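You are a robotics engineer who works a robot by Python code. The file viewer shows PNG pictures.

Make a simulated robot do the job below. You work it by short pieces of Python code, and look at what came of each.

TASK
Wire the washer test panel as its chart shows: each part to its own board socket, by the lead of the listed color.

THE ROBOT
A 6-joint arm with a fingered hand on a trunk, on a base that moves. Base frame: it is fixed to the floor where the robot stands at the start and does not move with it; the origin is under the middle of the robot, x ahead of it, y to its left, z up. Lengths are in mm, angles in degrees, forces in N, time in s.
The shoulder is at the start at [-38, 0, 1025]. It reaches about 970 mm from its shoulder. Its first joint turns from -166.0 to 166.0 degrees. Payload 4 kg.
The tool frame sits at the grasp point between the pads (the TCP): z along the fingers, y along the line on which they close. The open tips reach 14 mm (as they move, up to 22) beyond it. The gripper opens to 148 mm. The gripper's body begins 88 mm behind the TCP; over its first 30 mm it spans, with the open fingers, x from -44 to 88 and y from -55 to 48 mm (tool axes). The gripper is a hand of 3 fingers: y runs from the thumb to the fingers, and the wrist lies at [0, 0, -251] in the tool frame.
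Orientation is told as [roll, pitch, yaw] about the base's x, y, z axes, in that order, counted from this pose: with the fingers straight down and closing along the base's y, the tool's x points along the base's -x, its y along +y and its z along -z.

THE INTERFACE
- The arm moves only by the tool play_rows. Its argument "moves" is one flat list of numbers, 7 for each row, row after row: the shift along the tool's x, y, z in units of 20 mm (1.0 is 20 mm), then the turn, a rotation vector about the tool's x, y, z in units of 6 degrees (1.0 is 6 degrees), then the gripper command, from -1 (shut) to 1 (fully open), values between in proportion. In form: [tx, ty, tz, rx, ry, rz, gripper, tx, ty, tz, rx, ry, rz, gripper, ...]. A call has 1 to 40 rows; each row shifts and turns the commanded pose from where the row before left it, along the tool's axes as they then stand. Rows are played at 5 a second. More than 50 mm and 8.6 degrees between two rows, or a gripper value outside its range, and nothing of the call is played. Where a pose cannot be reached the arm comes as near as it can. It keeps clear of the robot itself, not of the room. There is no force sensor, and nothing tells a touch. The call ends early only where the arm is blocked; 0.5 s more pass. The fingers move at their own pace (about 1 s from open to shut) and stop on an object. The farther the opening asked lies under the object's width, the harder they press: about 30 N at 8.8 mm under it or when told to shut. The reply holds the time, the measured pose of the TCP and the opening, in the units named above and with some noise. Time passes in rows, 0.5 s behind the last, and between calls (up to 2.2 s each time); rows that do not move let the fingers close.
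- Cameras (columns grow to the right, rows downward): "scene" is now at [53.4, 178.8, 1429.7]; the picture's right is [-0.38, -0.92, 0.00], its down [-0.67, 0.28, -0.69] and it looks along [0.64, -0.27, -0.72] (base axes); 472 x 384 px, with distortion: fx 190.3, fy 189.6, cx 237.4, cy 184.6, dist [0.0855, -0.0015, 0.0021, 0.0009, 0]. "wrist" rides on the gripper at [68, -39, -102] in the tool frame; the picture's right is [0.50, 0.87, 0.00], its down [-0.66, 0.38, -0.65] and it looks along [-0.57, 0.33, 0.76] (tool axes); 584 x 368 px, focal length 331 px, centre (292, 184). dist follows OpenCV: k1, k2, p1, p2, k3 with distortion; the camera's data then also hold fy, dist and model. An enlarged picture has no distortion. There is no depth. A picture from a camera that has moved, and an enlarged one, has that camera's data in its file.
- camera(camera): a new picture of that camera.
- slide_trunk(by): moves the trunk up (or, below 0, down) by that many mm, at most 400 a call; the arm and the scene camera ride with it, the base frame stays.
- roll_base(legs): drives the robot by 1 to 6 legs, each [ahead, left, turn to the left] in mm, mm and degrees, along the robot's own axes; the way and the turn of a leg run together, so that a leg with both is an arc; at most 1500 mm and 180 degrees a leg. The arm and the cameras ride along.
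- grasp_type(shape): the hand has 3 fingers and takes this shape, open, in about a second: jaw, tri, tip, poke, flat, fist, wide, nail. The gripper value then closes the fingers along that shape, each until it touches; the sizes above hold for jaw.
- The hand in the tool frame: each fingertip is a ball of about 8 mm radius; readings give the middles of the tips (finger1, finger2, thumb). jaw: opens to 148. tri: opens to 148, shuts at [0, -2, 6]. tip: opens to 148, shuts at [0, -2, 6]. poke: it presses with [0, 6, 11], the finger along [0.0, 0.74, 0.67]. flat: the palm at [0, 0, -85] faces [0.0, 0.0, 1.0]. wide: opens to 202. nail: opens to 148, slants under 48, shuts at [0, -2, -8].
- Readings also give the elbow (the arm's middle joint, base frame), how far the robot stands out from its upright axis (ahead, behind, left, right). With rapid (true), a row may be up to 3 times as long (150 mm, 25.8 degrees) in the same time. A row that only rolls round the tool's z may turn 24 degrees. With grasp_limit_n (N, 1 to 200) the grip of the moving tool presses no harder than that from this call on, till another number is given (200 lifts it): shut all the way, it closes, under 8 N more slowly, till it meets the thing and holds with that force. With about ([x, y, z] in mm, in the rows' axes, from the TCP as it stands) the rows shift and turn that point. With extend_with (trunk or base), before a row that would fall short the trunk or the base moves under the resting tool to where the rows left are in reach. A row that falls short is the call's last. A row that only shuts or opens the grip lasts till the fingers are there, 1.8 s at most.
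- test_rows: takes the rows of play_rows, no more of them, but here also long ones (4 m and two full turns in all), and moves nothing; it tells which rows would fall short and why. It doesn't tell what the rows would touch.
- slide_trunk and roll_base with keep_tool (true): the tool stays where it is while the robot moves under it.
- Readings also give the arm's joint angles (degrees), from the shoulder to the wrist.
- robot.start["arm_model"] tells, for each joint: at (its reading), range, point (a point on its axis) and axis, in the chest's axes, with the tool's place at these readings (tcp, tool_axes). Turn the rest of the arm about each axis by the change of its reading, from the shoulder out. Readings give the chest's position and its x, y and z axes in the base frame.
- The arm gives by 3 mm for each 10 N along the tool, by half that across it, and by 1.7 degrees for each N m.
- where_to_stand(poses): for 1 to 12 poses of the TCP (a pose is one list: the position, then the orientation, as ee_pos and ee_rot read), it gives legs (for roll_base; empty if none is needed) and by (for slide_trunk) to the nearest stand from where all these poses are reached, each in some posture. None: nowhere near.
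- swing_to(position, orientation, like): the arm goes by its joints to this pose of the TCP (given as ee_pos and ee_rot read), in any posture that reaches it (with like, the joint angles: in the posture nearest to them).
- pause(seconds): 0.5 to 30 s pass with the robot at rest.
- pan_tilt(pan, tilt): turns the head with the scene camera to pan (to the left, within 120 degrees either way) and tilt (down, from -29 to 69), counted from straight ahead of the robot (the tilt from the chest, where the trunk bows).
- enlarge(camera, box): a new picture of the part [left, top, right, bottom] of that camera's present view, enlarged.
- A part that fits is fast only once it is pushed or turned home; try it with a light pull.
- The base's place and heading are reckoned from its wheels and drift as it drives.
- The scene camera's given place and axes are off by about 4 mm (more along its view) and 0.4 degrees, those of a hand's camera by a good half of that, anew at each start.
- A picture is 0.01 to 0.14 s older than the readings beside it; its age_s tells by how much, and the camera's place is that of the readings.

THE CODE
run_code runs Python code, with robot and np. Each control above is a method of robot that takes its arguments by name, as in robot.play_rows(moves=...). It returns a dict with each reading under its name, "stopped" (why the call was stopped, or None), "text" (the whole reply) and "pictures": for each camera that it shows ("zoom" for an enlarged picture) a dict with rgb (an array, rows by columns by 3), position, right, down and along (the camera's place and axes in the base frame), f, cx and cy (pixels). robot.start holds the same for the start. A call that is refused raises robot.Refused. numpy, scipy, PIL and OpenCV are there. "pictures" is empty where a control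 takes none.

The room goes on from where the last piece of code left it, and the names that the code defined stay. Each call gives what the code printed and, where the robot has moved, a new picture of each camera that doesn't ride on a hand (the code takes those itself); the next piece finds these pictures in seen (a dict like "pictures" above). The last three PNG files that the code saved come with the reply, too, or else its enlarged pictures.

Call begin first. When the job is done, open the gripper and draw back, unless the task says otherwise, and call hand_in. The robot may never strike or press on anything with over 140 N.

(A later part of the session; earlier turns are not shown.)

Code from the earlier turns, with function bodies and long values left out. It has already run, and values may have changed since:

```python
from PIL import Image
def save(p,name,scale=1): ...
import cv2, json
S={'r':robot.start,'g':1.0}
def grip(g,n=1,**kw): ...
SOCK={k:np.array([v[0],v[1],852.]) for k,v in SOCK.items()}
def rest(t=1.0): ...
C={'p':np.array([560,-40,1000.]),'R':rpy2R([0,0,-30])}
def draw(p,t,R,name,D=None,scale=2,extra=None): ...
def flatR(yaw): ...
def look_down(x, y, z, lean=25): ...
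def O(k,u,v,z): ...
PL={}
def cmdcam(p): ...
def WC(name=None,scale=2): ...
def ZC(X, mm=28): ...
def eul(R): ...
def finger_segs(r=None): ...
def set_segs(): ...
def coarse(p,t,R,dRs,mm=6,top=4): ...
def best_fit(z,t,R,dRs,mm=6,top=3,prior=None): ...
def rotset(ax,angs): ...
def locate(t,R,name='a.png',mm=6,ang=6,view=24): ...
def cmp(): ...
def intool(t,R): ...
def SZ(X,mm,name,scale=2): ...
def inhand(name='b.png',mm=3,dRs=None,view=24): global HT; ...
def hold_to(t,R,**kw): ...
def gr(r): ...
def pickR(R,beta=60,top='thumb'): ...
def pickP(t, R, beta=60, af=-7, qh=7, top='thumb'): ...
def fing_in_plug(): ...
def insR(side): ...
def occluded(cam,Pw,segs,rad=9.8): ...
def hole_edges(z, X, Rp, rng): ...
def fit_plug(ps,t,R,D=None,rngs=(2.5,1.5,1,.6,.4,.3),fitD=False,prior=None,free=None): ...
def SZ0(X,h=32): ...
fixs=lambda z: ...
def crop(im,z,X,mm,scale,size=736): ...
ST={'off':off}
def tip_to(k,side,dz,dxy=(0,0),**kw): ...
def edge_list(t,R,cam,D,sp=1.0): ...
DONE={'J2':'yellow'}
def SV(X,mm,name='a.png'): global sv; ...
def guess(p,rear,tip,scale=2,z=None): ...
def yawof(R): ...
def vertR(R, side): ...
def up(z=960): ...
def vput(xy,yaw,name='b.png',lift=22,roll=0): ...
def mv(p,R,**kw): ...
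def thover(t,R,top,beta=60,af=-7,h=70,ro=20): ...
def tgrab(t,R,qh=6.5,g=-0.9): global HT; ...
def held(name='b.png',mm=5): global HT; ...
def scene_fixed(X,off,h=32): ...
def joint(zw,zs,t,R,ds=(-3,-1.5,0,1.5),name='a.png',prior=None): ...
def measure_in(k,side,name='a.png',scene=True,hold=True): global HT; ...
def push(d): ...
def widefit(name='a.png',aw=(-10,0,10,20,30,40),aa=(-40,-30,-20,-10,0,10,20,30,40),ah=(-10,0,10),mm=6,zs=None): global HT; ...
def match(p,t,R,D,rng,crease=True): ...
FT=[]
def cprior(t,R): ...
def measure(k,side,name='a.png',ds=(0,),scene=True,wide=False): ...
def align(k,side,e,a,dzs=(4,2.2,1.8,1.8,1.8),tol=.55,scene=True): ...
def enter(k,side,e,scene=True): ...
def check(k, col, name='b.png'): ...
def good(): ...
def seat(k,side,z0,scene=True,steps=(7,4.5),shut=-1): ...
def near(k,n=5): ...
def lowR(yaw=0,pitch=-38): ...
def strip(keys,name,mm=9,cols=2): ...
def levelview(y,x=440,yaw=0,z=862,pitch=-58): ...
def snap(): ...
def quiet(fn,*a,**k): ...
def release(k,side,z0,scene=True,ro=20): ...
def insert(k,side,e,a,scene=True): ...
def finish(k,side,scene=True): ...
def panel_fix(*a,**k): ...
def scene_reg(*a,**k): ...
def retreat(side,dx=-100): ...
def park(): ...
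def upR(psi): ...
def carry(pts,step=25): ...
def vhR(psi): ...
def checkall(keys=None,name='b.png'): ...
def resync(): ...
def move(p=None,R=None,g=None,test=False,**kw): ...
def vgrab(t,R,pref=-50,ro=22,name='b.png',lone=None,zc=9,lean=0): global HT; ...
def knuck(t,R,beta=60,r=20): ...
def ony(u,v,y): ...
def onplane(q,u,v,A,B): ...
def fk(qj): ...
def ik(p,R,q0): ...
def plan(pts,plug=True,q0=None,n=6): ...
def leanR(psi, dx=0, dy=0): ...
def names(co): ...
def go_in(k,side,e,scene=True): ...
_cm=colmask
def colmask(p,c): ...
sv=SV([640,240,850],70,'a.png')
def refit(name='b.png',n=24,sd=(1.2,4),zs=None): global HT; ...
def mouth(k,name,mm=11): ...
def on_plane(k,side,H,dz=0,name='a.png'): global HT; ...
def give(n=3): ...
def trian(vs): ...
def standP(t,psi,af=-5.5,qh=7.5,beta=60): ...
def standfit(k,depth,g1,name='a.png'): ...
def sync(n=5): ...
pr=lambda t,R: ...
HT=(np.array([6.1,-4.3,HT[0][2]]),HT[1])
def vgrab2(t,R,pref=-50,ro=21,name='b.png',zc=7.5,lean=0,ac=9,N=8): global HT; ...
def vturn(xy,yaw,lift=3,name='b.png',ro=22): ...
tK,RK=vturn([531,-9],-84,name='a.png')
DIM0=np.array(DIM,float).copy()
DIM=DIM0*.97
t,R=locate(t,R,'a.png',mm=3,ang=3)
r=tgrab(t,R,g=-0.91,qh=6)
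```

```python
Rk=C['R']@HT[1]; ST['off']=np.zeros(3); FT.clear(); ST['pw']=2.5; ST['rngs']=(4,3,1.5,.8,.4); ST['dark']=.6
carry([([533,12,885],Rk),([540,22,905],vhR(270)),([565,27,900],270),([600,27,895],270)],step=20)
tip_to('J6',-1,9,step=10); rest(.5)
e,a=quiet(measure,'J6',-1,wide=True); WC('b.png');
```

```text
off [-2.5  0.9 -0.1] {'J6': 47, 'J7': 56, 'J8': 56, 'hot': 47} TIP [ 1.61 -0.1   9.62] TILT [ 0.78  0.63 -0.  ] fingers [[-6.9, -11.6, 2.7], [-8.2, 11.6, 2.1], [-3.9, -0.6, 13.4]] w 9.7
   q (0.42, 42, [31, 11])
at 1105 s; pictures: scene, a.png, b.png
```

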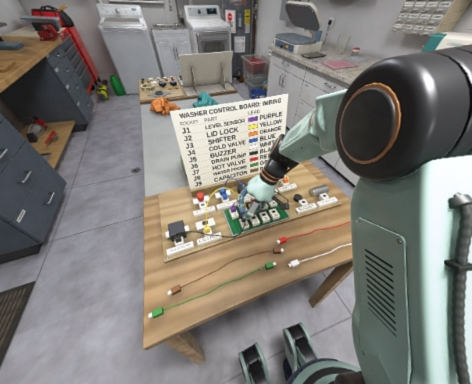

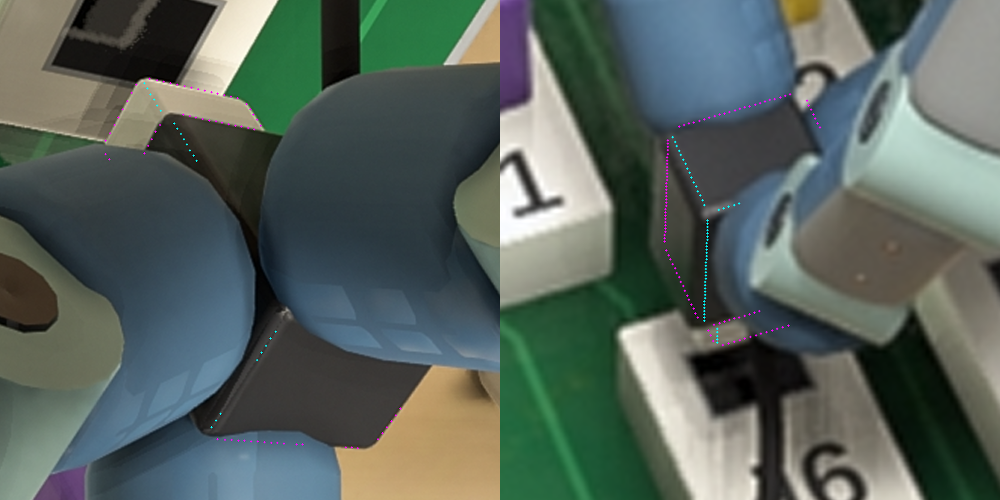

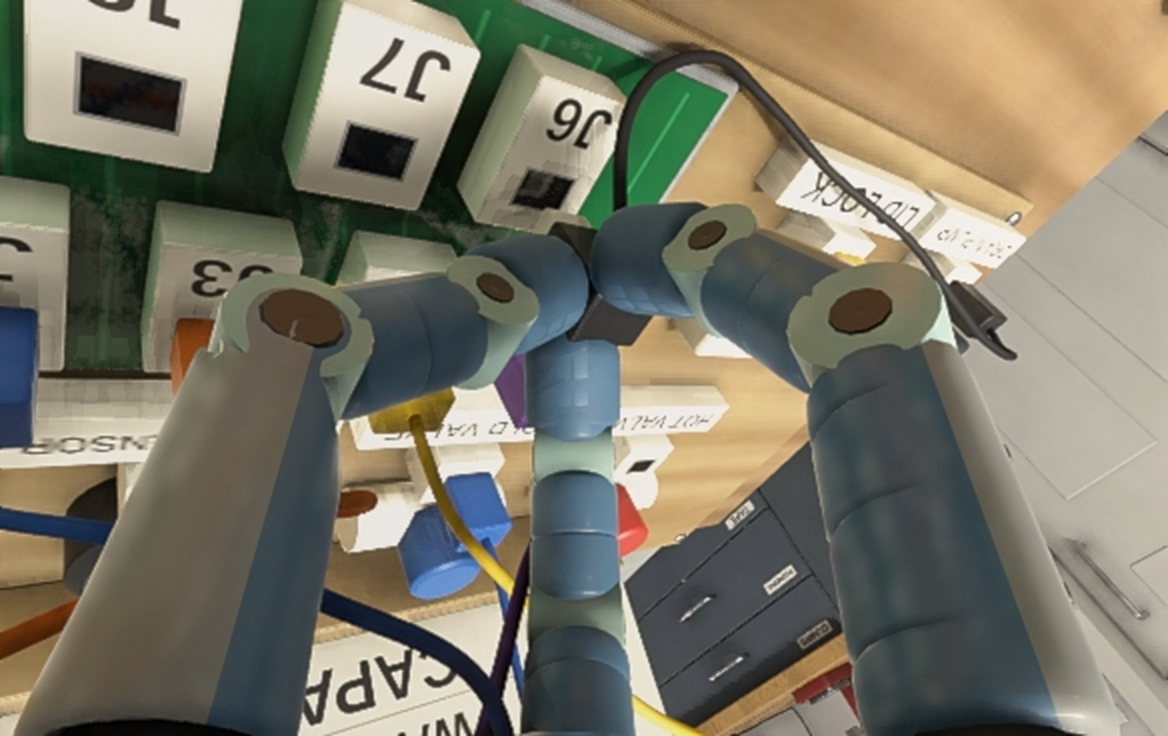

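```python
SV([600,40,865],55,'a.png'); zz=ZC(SOCK['J6']+[-10,10,5],45); save(zz,'b.png',2)
```

```text
at 1105 s; pictures: a.png, b.png
```

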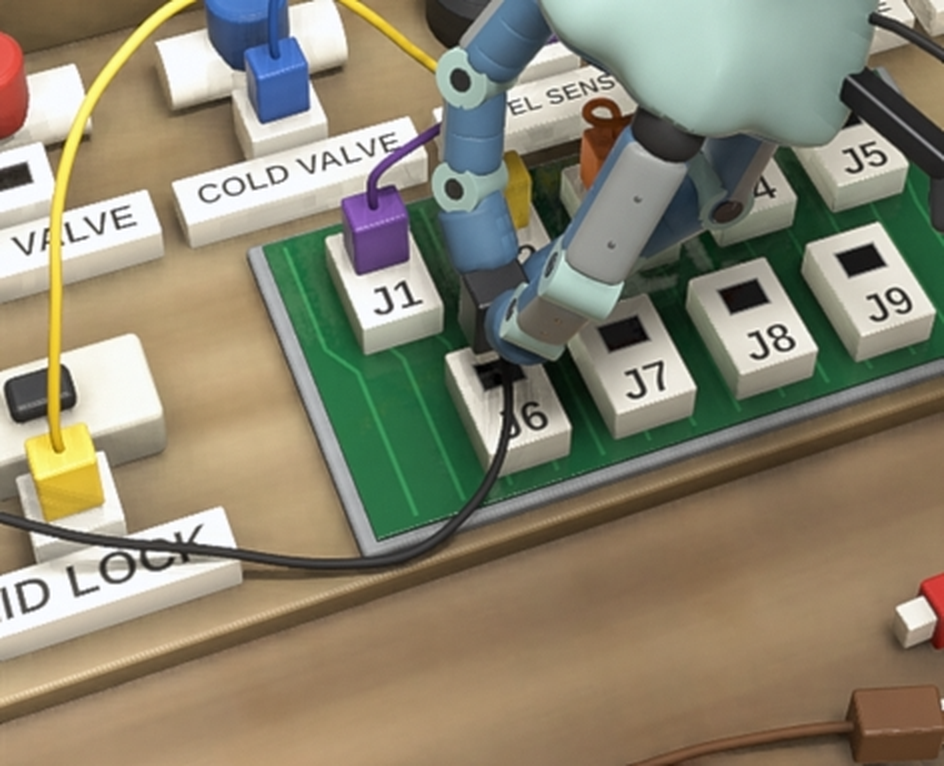

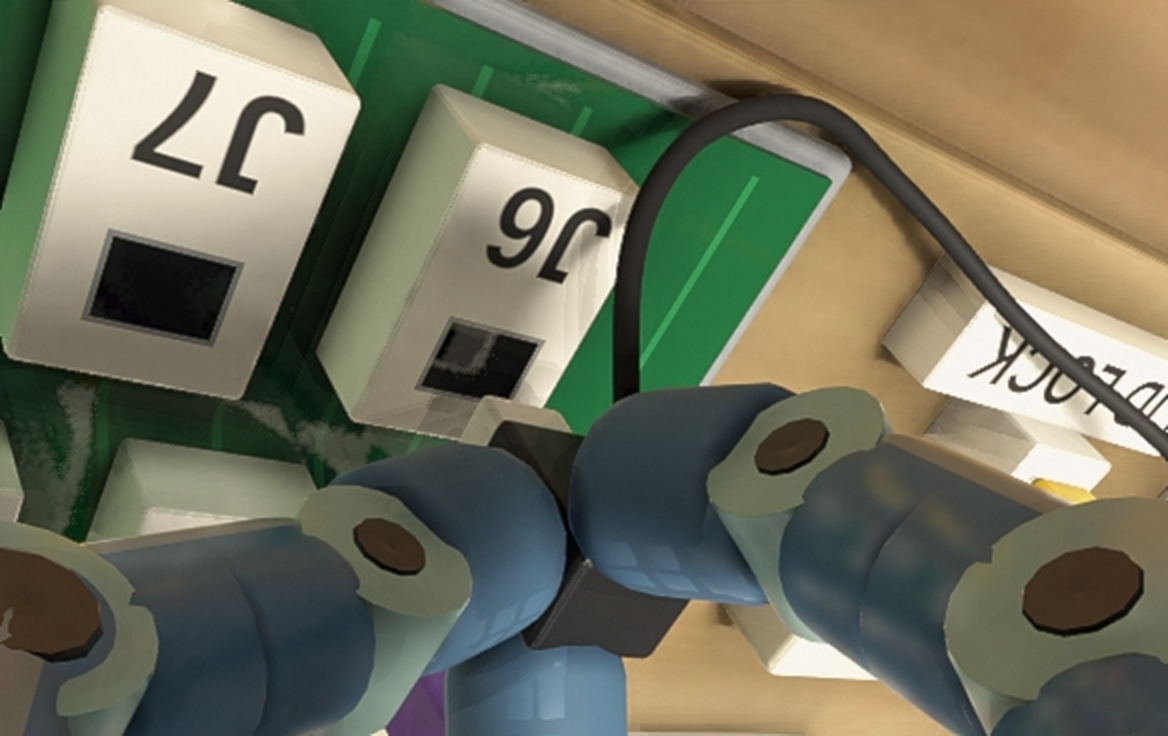

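```python
def colmask(p,c):
    if c!='black': return _cm(p,c)
    if 'cm_black' not in p:
        hsv=cv2.cvtColor(cv2.GaussianBlur(p['rgb'],(0,0),.8).astype(np.float32)/255,cv2.COLOR_RGB2HSV); h,s,v=hsv[...,0],hsv[...,1],hsv[...,2]
        p['cm_black']=((v<.5)&(s<.3))|(v<.1)|((v<.42)&(s<.6)&((h<150)|(h>300)))
    return p['cm_black']
ST['pw']=1.5
for sc_,nm in ((.97,'a.png'),(1,'b.png')):
    DIM=DIM0*sc_; e,a=quiet(measure,'J6',-1,name=nm,ds=(-1.5,0,1.5,3,4.5))
```

```text
off [-2.5  0.9 -0.1] {'J6': 47, 'J7': 56, 'J8': 56, 'hot': 47} TIP [2.24 0.62 8.47] TILT [-1.37  0.49 -0.41] fingers [[-8.0, -12.1, 4.6], [-9.2, 11.0, 3.8], [-4.5, -1.1, 15.1]] w 9.7
   q (0.59, 58, [25, 33])
  off [-2.5  0.9 -0.1] {'J6': 46, 'J7': 56, 'J8': 56, 'hot': 47} TIP [3.   1.77 8.26] TILT [ 2.83 -0.94 -0.1 ] fingers [[-8.8, -12.2, 3.5], [-9.4, 11.0, 2.8], [-5.9, -1.3, 14.3]] w 9.7
   q (0.58, 60, [24, 36])
at 1105 s; pictures: a.png, b.png
```

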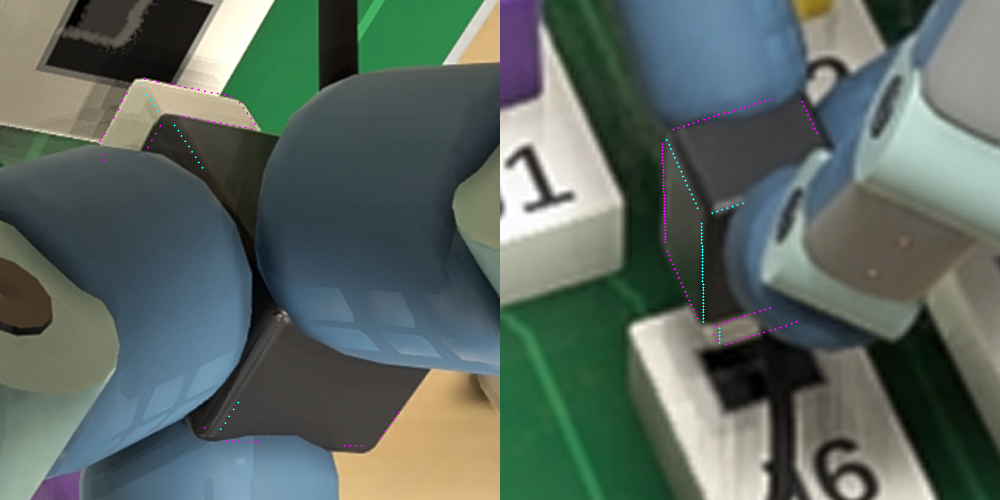

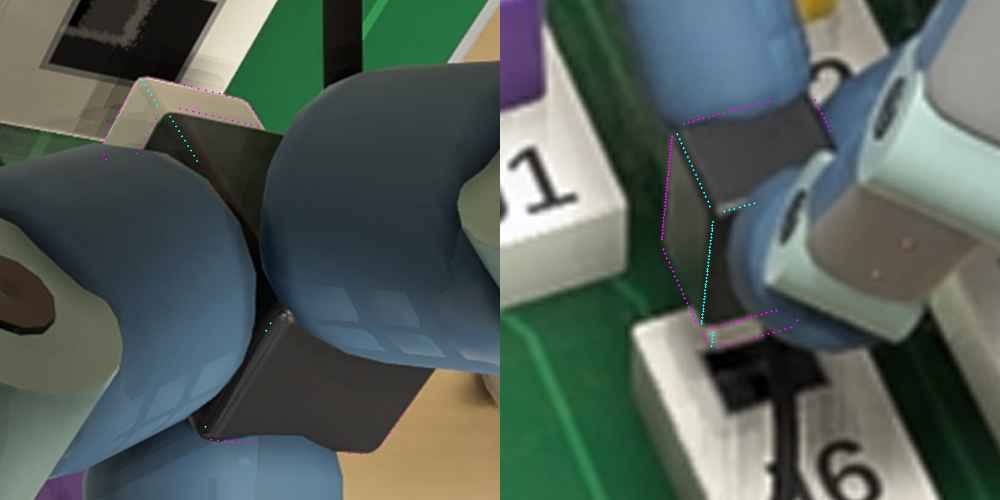

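```python
DIM=DIM0*.985; ST['pw']=1.5
e,a=quiet(measure,'J6',-1,ds=(-1.5,0,1.5))
e,a=align('J6',-1,e,a); ims_=[mouth('J6',0)]
ok=np.abs(e[:2]).max()<.75 and go_in('J6',-1,e); print(ok); ims_.append(mouth('J6',0)); Image.fromarray(np.hstack(ims_)).save('c.png')
```

```text
off [-2.5  0.9 -0.1] {'J6': 48, 'J7': 56, 'J8': 56, 'hot': 47} TIP [2.57 1.2  8.45] TILT [1.16 0.44 0.23] fingers [[-8.2, -12.5, 3.7], [-9.4, 10.7, 3.2], [-5.2, -1.5, 14.5]] w 9.7
   q (0.69, 70, [32, 38])
  off [-2.6  1.5 -0.5] {'J6': 32, 'J7': 56, 'J8': 56, 'hot': 55} TIP [ 0.13 -0.69  4.4 ] TILT [0.88 0.41 0.06] fingers [[-8.2, -12.5, 3.8], [-9.3, 10.7, 3.2], [-5.1, -1.5, 14.5]] w 9.7
   q (0.65, 66, [33, 33])
  off [-2.7  1.9 -0.7] {'J6': 29, 'J7': 56, 'J8': 56, 'hot': 56} TIP [ 0.11 -0.67  2.44] TILT [0.98 0.33 0.05] fingers [[-8.1, -12.4, 3.8], [-9.3, 10.7, 3.2], [-5.1, -1.4, 14.5]] w 9.7
   q (0.64, 65, [33, 32])
  off [-2.3  2.5 -2.4] {'J7': 56, 'J8': 56, 'hot': 56} IN [ 0.05 -0.04 -3.  ] TILT [ 1.87  0.03 -0.31] (0.67, 51, [17, 34]) [[-8.0, -12.6, 4.3], [-9.0, 10.5, 3.5], [-5.0, -1.6, 15.0]]
True
at 1109 s; pictures: scene, a.png, b.png, c.png
```

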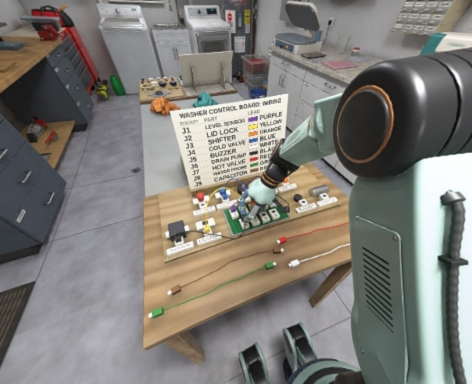

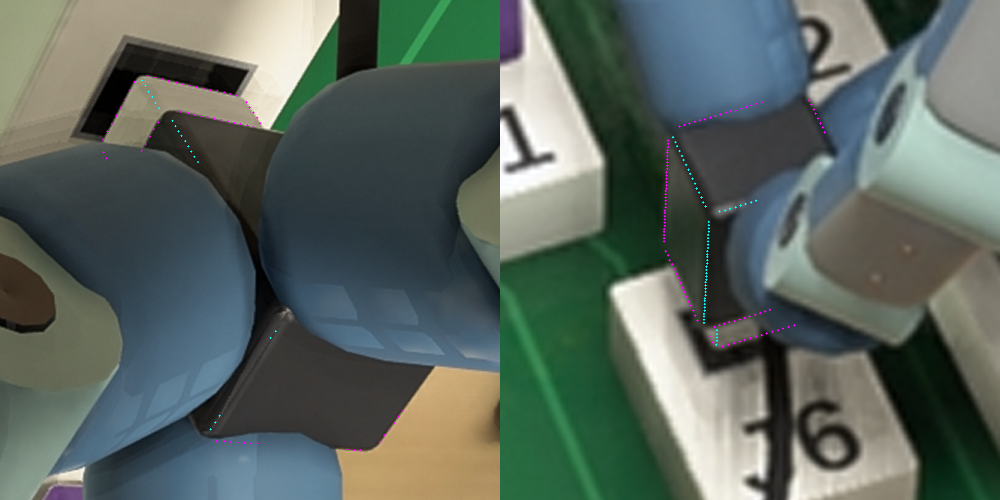

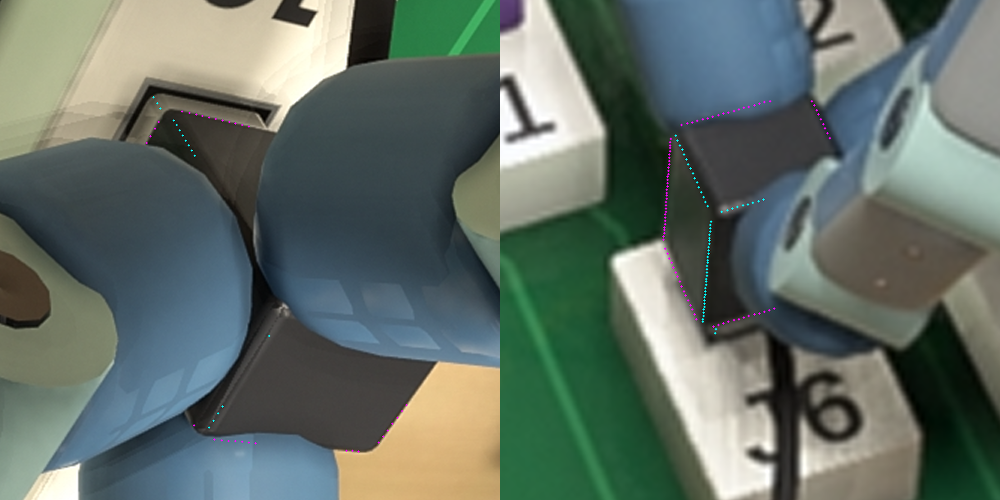

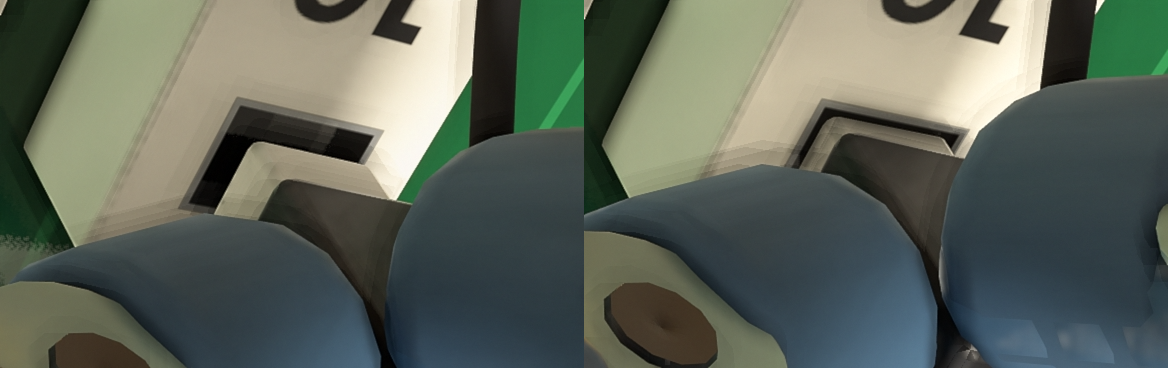

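```python
ok=finish('J6',-1); print(ok)
```

```text
off [-2.   1.8 -1.1] {'J7': 56, 'J8': 56, 'hot': 29} IN [-0.02 -0.01 -6.  ] TILT [ 0.05 -0.06  0.02] (0.26, 19, [4, 15]) [[-3.2, -5.8, 20.0], [-7.9, 1.9, 4.5], [-9.8, -0.8, 9.7]]
  off [-1.9  1.8 -1.2] {'J7': 56, 'J8': 56} IN [-0.01 -0.01 -6.73] TILT [ 0.16 -0.03 -0.11] (0.36, 12, [0, 12]) [[6.2, -5.7, 16.7], [-1.6, 2.2, -2.6], [-3.7, -1.2, 3.4]]
  off [-1.9  1.8 -1.2] {'J7': 56, 'J8': 56} IN [-0.01 -0.02 -6.81] TILT [ 0.14 -0.04 -0.03] (0.41, 13, [0, 13]) [[6.7, -4.6, 18.0], [-2.1, 1.0, -4.6], [-3.8, -0.8, 0.9]]
  off [-1.9  2.  -0.8] {'J7': 56, 'J8': 56} IN [-0.    0.   -6.76] TILT [ 0.02 -0.   -0.02] (0.18, 5, [0, 5]) [[9.3, -3.8, 18.5], [-1.8, -3.5, -6.0], [-2.4, -0.5, 1.9]]
arm give 0.2
NOT HOME
False
at 1128 s; pictures: scene, a.png
```

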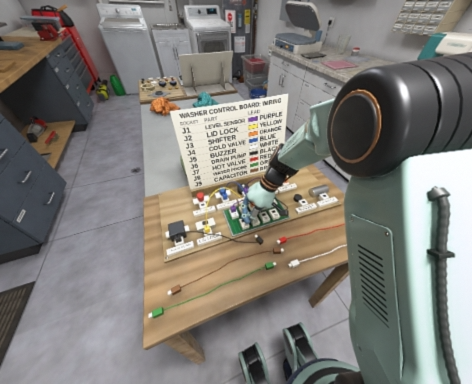

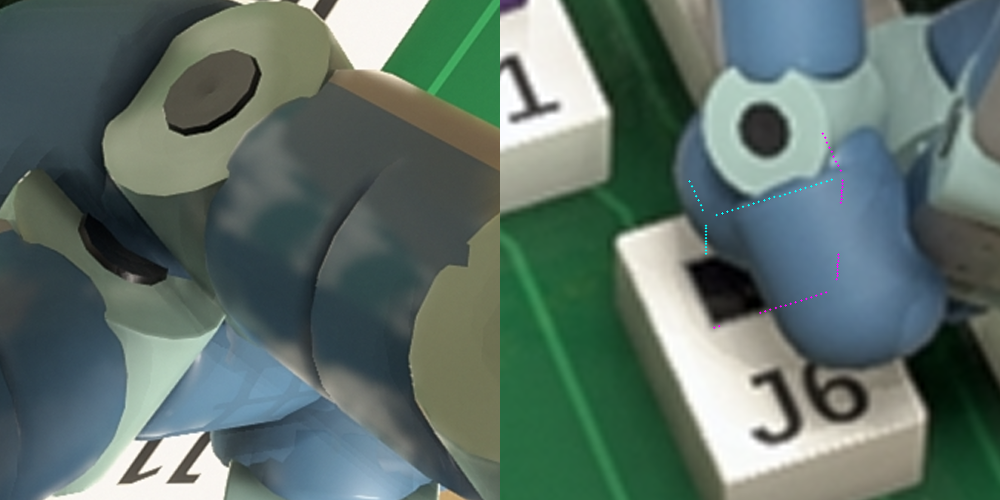

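```python
DONE.pop('J6',None); print(S['r']['fingertips'])
move(C['p']+[0,0,14],step=7); grip(gr(22)); rest(.5); print(S['r']['fingertips'])
move(C['p']+[-20,-20,25],step=10); move(C['p']+[-70,-20,40],step=20); park(); print(S['r']['fingertips'])
checkall(None,'b.png'); SV([570,60,840],170,'a.png');
```

```text
[[2.2, -10.7, 3.7], [2.8, 16.1, 5.1], [-0.3, 9.5, 0.9]]
[[18.4, 10.8, 6.1], [-18.6, 11.3, 5.8], [0.3, -22.9, 5.7]]
[[18.4, 10.8, 6.1], [-18.6, 11.3, 5.8], [0.3, -22.9, 5.7]]
J2 depth [ 0.02  0.08 -9.65] [-0.01  0.16  0.02] (0.88, 77, [77])
lid depth [-0.01 -0.08 -8.81] [ 0.22  0.13 -0.23] (0.83, 73, [73])
J1 depth [ 0.01 -0.02 -9.38] [ 0.04 -0.19 -0.06] (0.75, 66, [66])
level depth [ 0.01  0.05 -9.21] [ 0.21  0.04 -0.05] (0.7, 62, [62])
J3 depth [ 0.04  0.07 -9.59] [-0.12  0.04  0.15] (0.85, 75, [75])
shift depth [ 0.03  0.04 -9.43] [-0.49  0.47 -0.06] (0.98, 86, [86])
J4 depth [ 0.01  0.01 -9.32] [ 0.66 -0.55  0.15] (0.88, 77, [77])
cold depth [ 0.01 -0.01 -9.41] [ 0.07 -0.11  0.15] (0.7, 62, [62])
drain depth [ 0.03 -0.09 -9.24] [ 0.64 -0.06 -0.18] (0.76, 67, [67])
at 1137 s; pictures: scene, b.png, a.png
```

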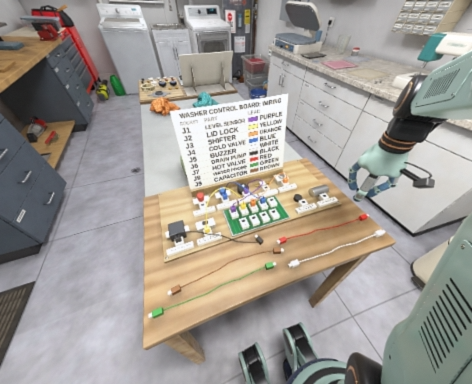

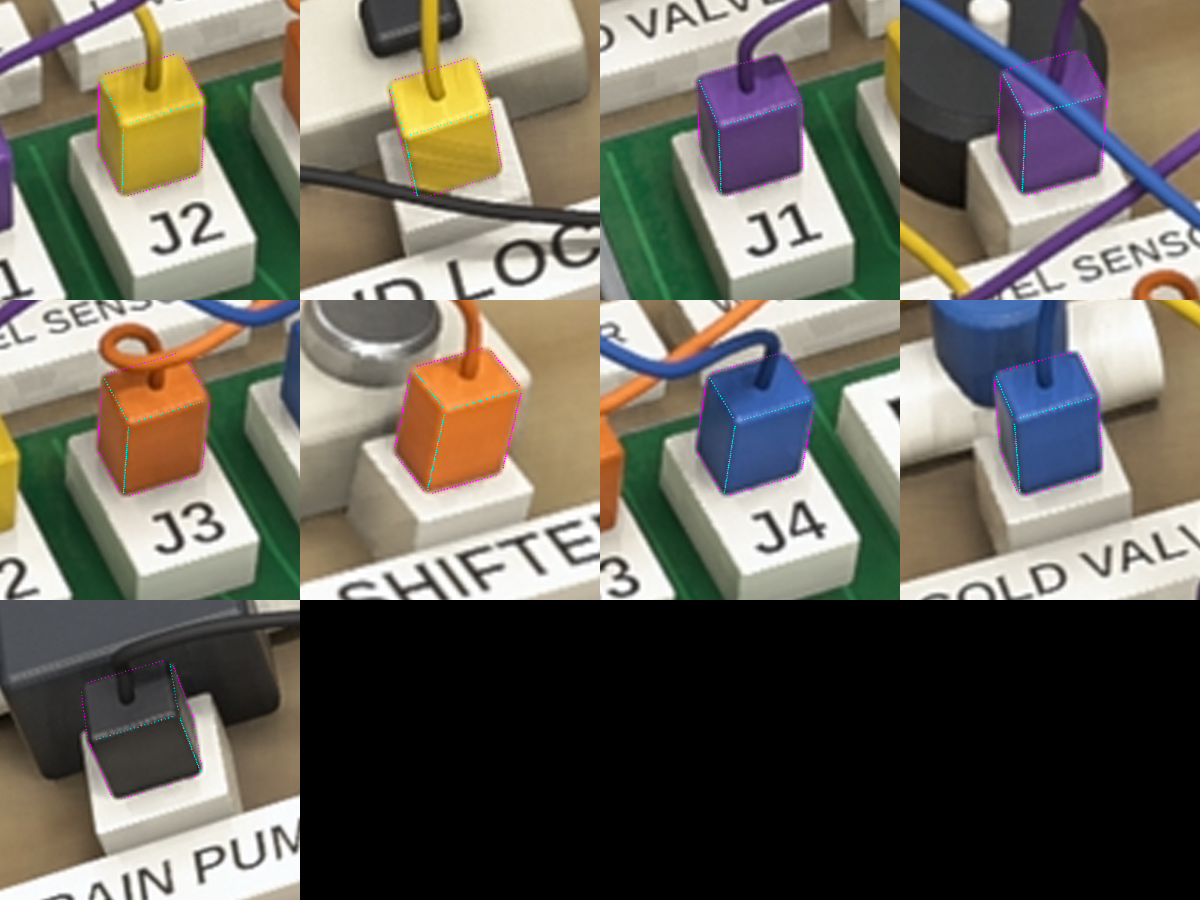

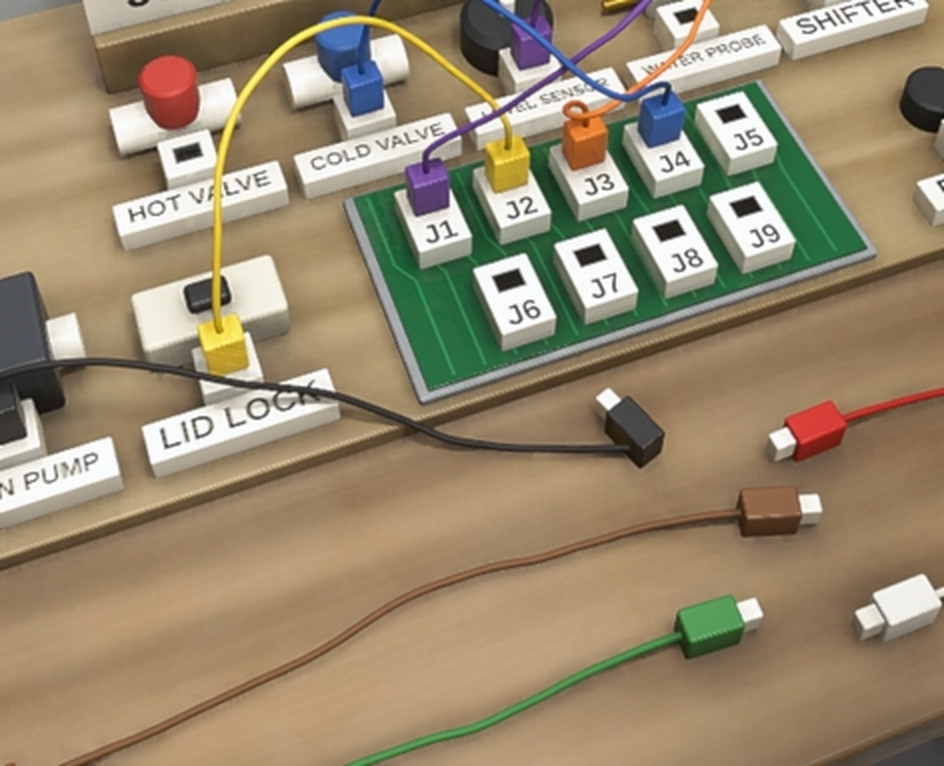

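```python
ST['col']='black'; DIM=DIM0*.98; FT.clear()
t,R=guess(sv,(651,449),(602,394)); mv([520,-40,960],[0,0,-30])
t,R=vgrab2(t,R,pref=-20); WC('c.png');
```

```text
[541.21  -3.39 828.2 ] 16.1 33.0
plug [536.07  -1.14 831.2 ] [ 0.17 -1.26 18.29] (0.76, 78, [78])
plug [536.02  -0.02 829.12] [ 0.05 -0.56 18.47] (0.81, 83, [83])
in hand [ 8.66 -4.9  12.77] a [-0.88  0.47  0.05] h [-0.05 -0.   -1.  ] (0.63, 41, [41]) [[12.3, 7.6, 5.6], [-11.9, 7.0, 4.9], [-0.1, -13.9, 6.6]]
[ 1.51  2.68 16.58]
at 1146 s; pictures: scene, b.png, c.png
```

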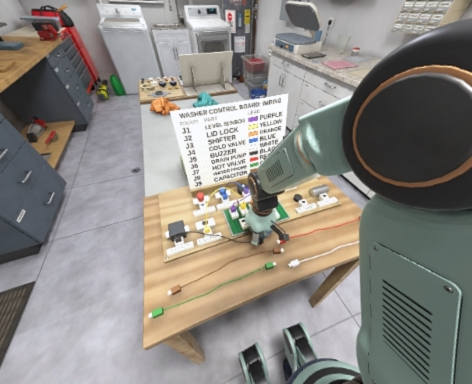

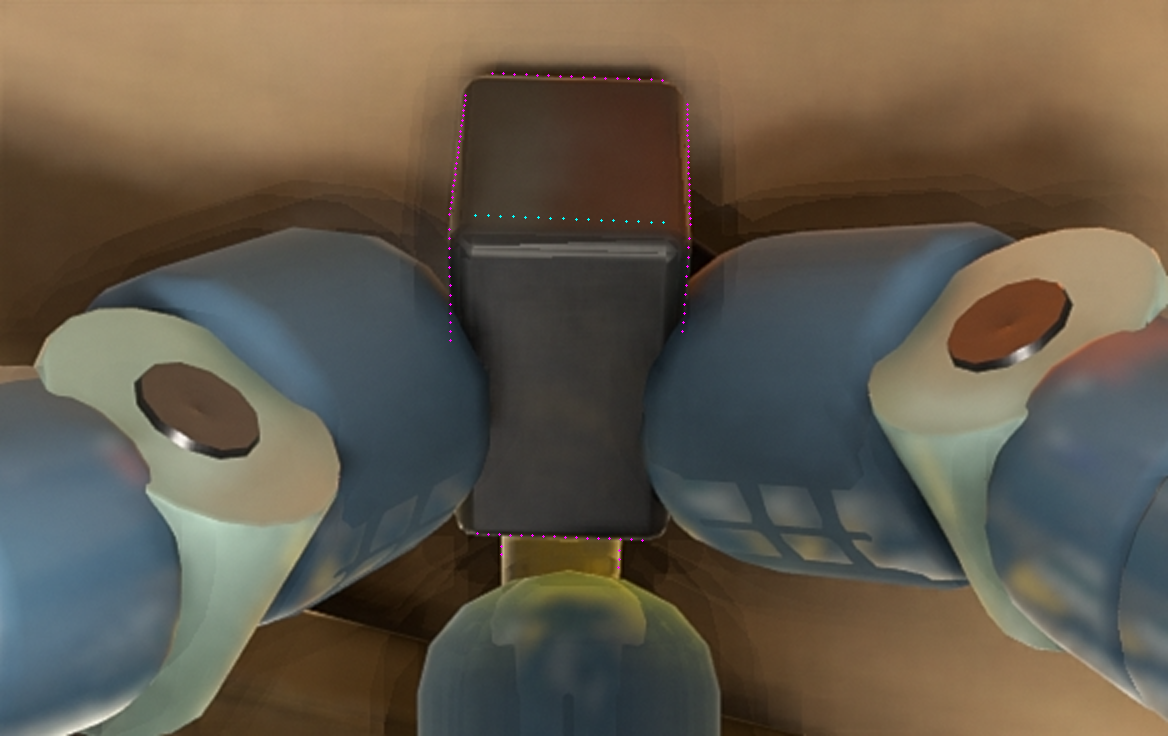

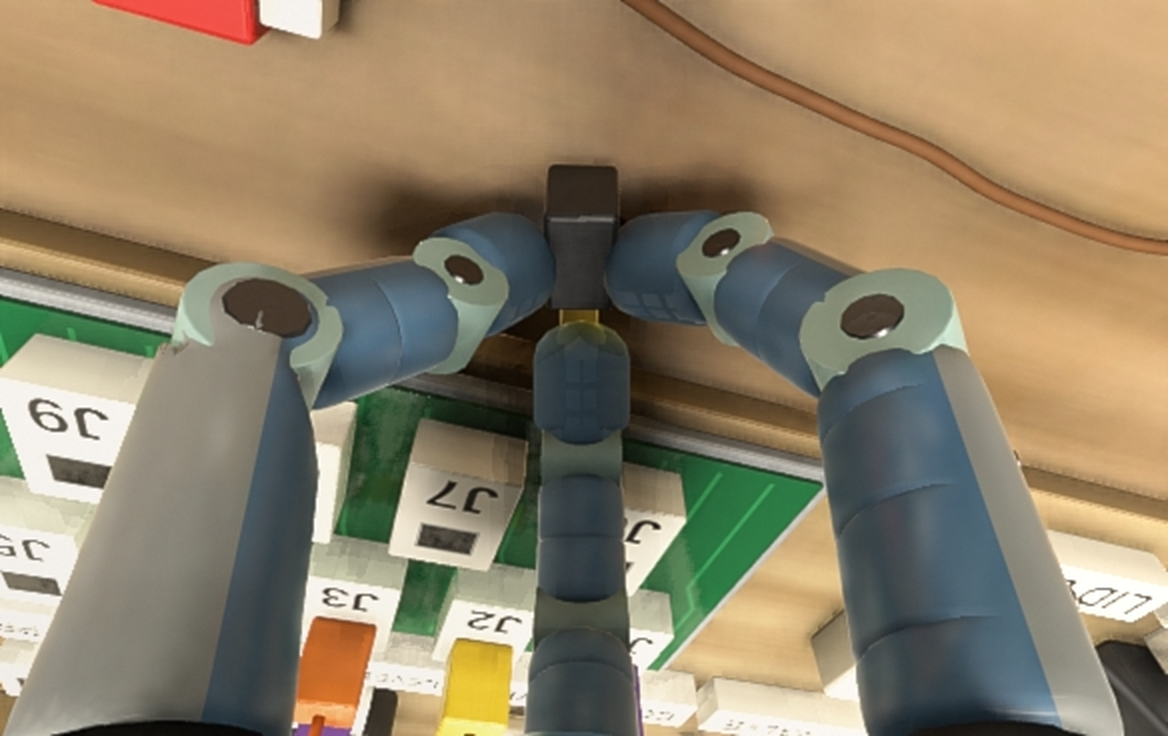

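```python
tK,RK=vturn([530,-4],-82,name='b.png'); knuck(tK,RK,58)
assert abs(yawof(RK)+80)<9
up(950); mv([520,40,960],[0,0,0])
t,R=thover(tK,RK,'thumb',beta=58,af=-6)
```

```text
plug [527.13  -9.14 826.11] [  3.19   5.7  -59.52] (0.22, 23, [23])
[[508.0, -11.0, 823.0], [490.0, -0.0, 828.0], [459.0, 16.0, 834.0], [449.0, 56.0, 866.0]]
[[538.0, 7.0, 823.0], [537.0, 28.0, 828.0], [538.0, 63.0, 834.0], [508.0, 91.0, 866.0]]
Traceback (most recent call last):
  File "code192", line 2, in <module>
    assert abs(yawof(RK)+80)<9
           ^^^^^^^^^^^^^^^^^^^
AssertionError
at 1154 s; pictures: scene, b.png
```

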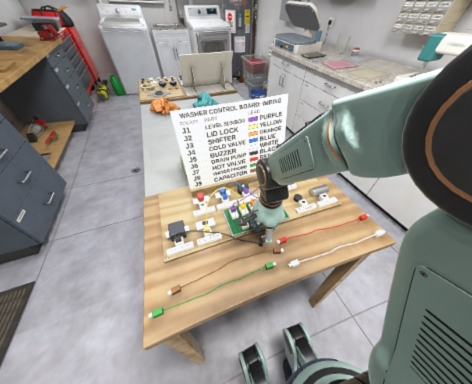

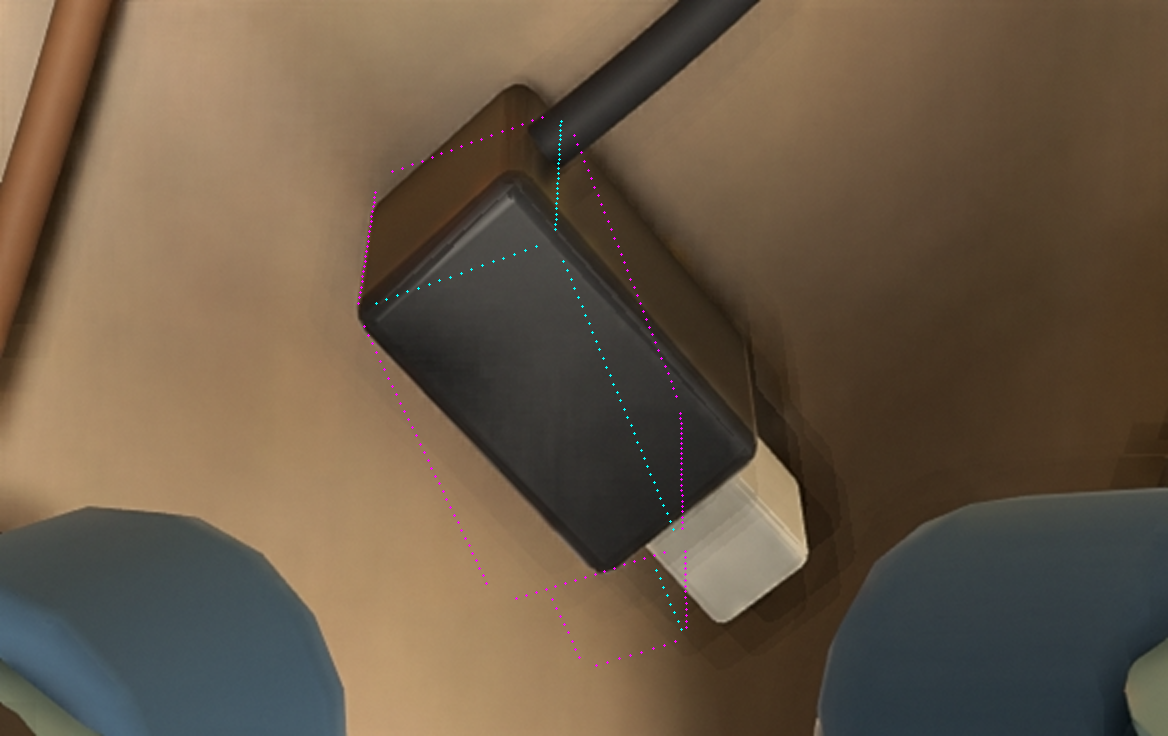

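```python
t,R=locate(np.array([531,-6,828.]),flatR(-38),'a.png',mm=6,ang=12)
t,R=vgrab2(t,R,pref=-70)
rear=t-12*R[:,0]; print(rear)
tK,RK=vturn([rear[0]+4,rear[1]-14],-86,name='a.png'); knuck(tK,RK,58)
```

```text
plug [528.66  -4.89 830.3 ] [ -0.35  -0.07 -39.93] (0.85, 93, [93])
plug [527.04  -4.1  830.65] [ -0.82  -0.68 -39.72] (0.65, 67, [67])
plug [527.6   -3.28 829.43] [ -0.76  -0.36 -39.53] (0.7, 72, [72])
in hand [ 9.37 -5.08 11.59] a [-0.87  0.48  0.12] h [-0.11  0.05 -0.99] (0.59, 40, [40]) [[12.1, 8.0, 5.5], [-12.1, 8.0, 4.5], [-0.1, -14.4, 4.3]]
[  0.21   6.78 -40.9 ]
[516.94   4.99 833.47]
plug [517.98 -10.27 828.11] [ -3.17  -4.83 -67.09] (0.24, 26, [26])
[[499.0, -10.0, 825.0], [482.0, 3.0, 830.0], [454.0, 24.0, 836.0], [449.0, 64.0, 868.0]]
[[531.0, 4.0, 825.0], [533.0, 25.0, 830.0], [538.0, 60.0, 836.0], [513.0, 91.0, 868.0]]
at 1169 s; pictures: scene, b.png, a.png
```

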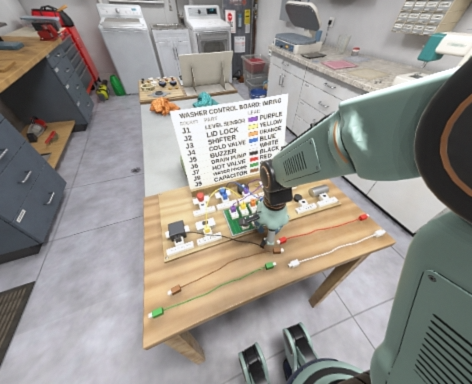

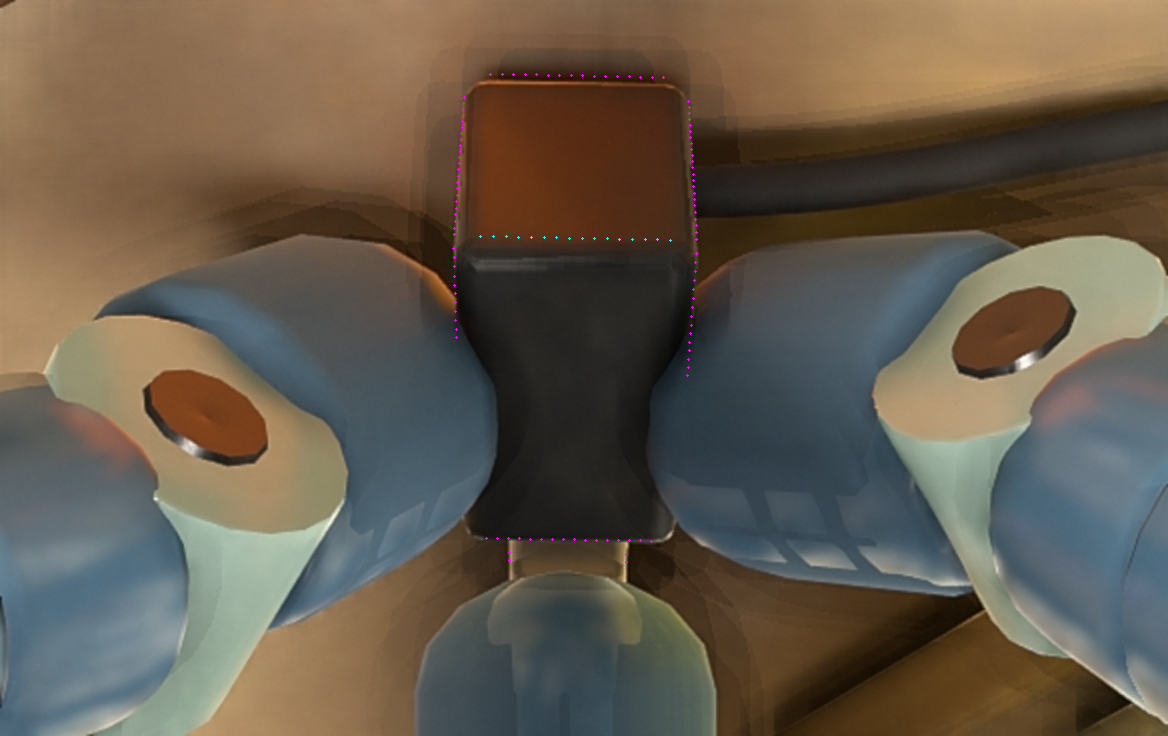

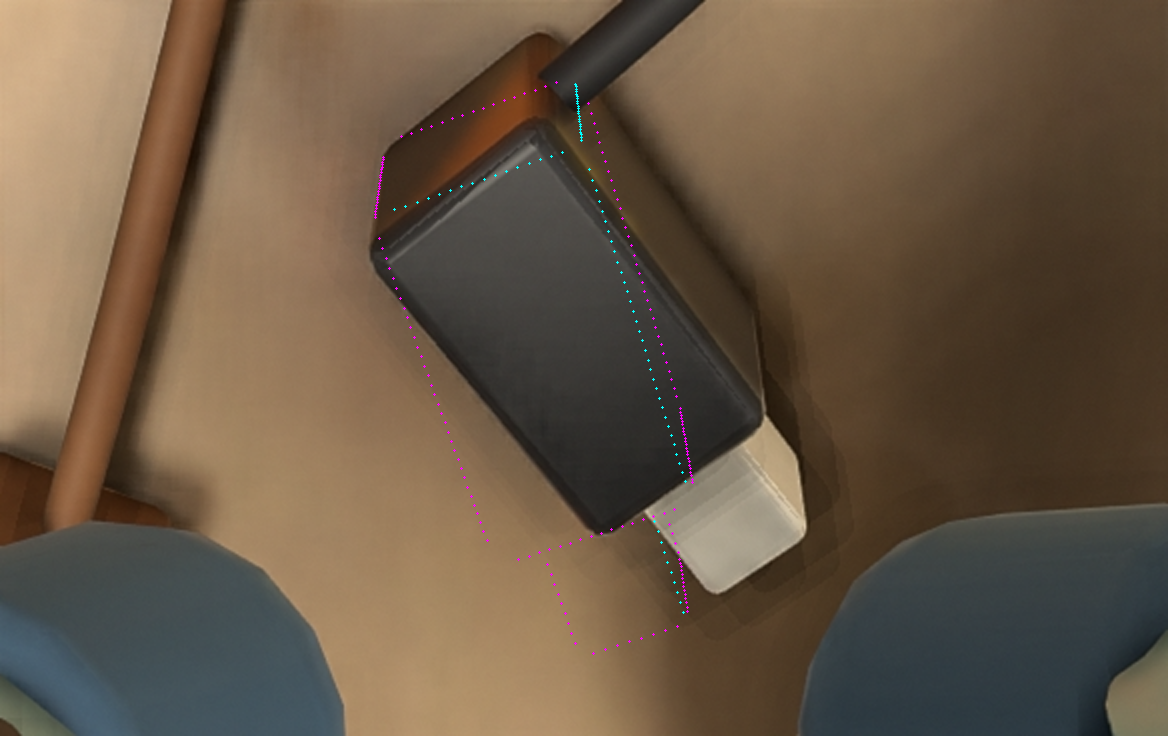

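```python
t,R=locate(np.array([521,-6,828.]),flatR(-48),'a.png',mm=6,ang=12)
t,R=vgrab2(t,R,pref=-70)
tK,RK=vturn([533,-24],-90,name='a.png',ro=19); knuck(tK,RK,58); WC('c.png');
```

```text
plug [519.92  -6.69 830.73] [ -0.22  -0.37 -48.  ] (0.81, 88, [88])
plug [518.77  -6.69 830.35] [ -0.4   -0.35 -48.12] (0.74, 76, [76])
plug [520.23  -5.75 830.18] [ -0.47  -0.36 -40.32] (0.74, 67, [67])
in hand [10.39 -5.38  9.99] a [-0.82  0.55  0.14] h [-0.13  0.05 -0.99] (0.42, 28, [28]) [[12.7, 8.2, 5.3], [-12.8, 7.3, 4.5], [-0.9, -13.8, 5.0]]
[  1.85   7.85 -44.48]
plug [532.42 -10.45 838.24] [ -1.2    2.73 -82.88] (0.64, 52, [52])
[[514.0, -5.0, 835.0], [502.0, 12.0, 840.0], [480.0, 40.0, 846.0], [486.0, 80.0, 878.0]]
[[549.0, -0.0, 835.0], [556.0, 19.0, 840.0], [571.0, 52.0, 846.0], [555.0, 89.0, 878.0]]
at 1183 s; pictures: scene, b.png, a.png, c.png
```

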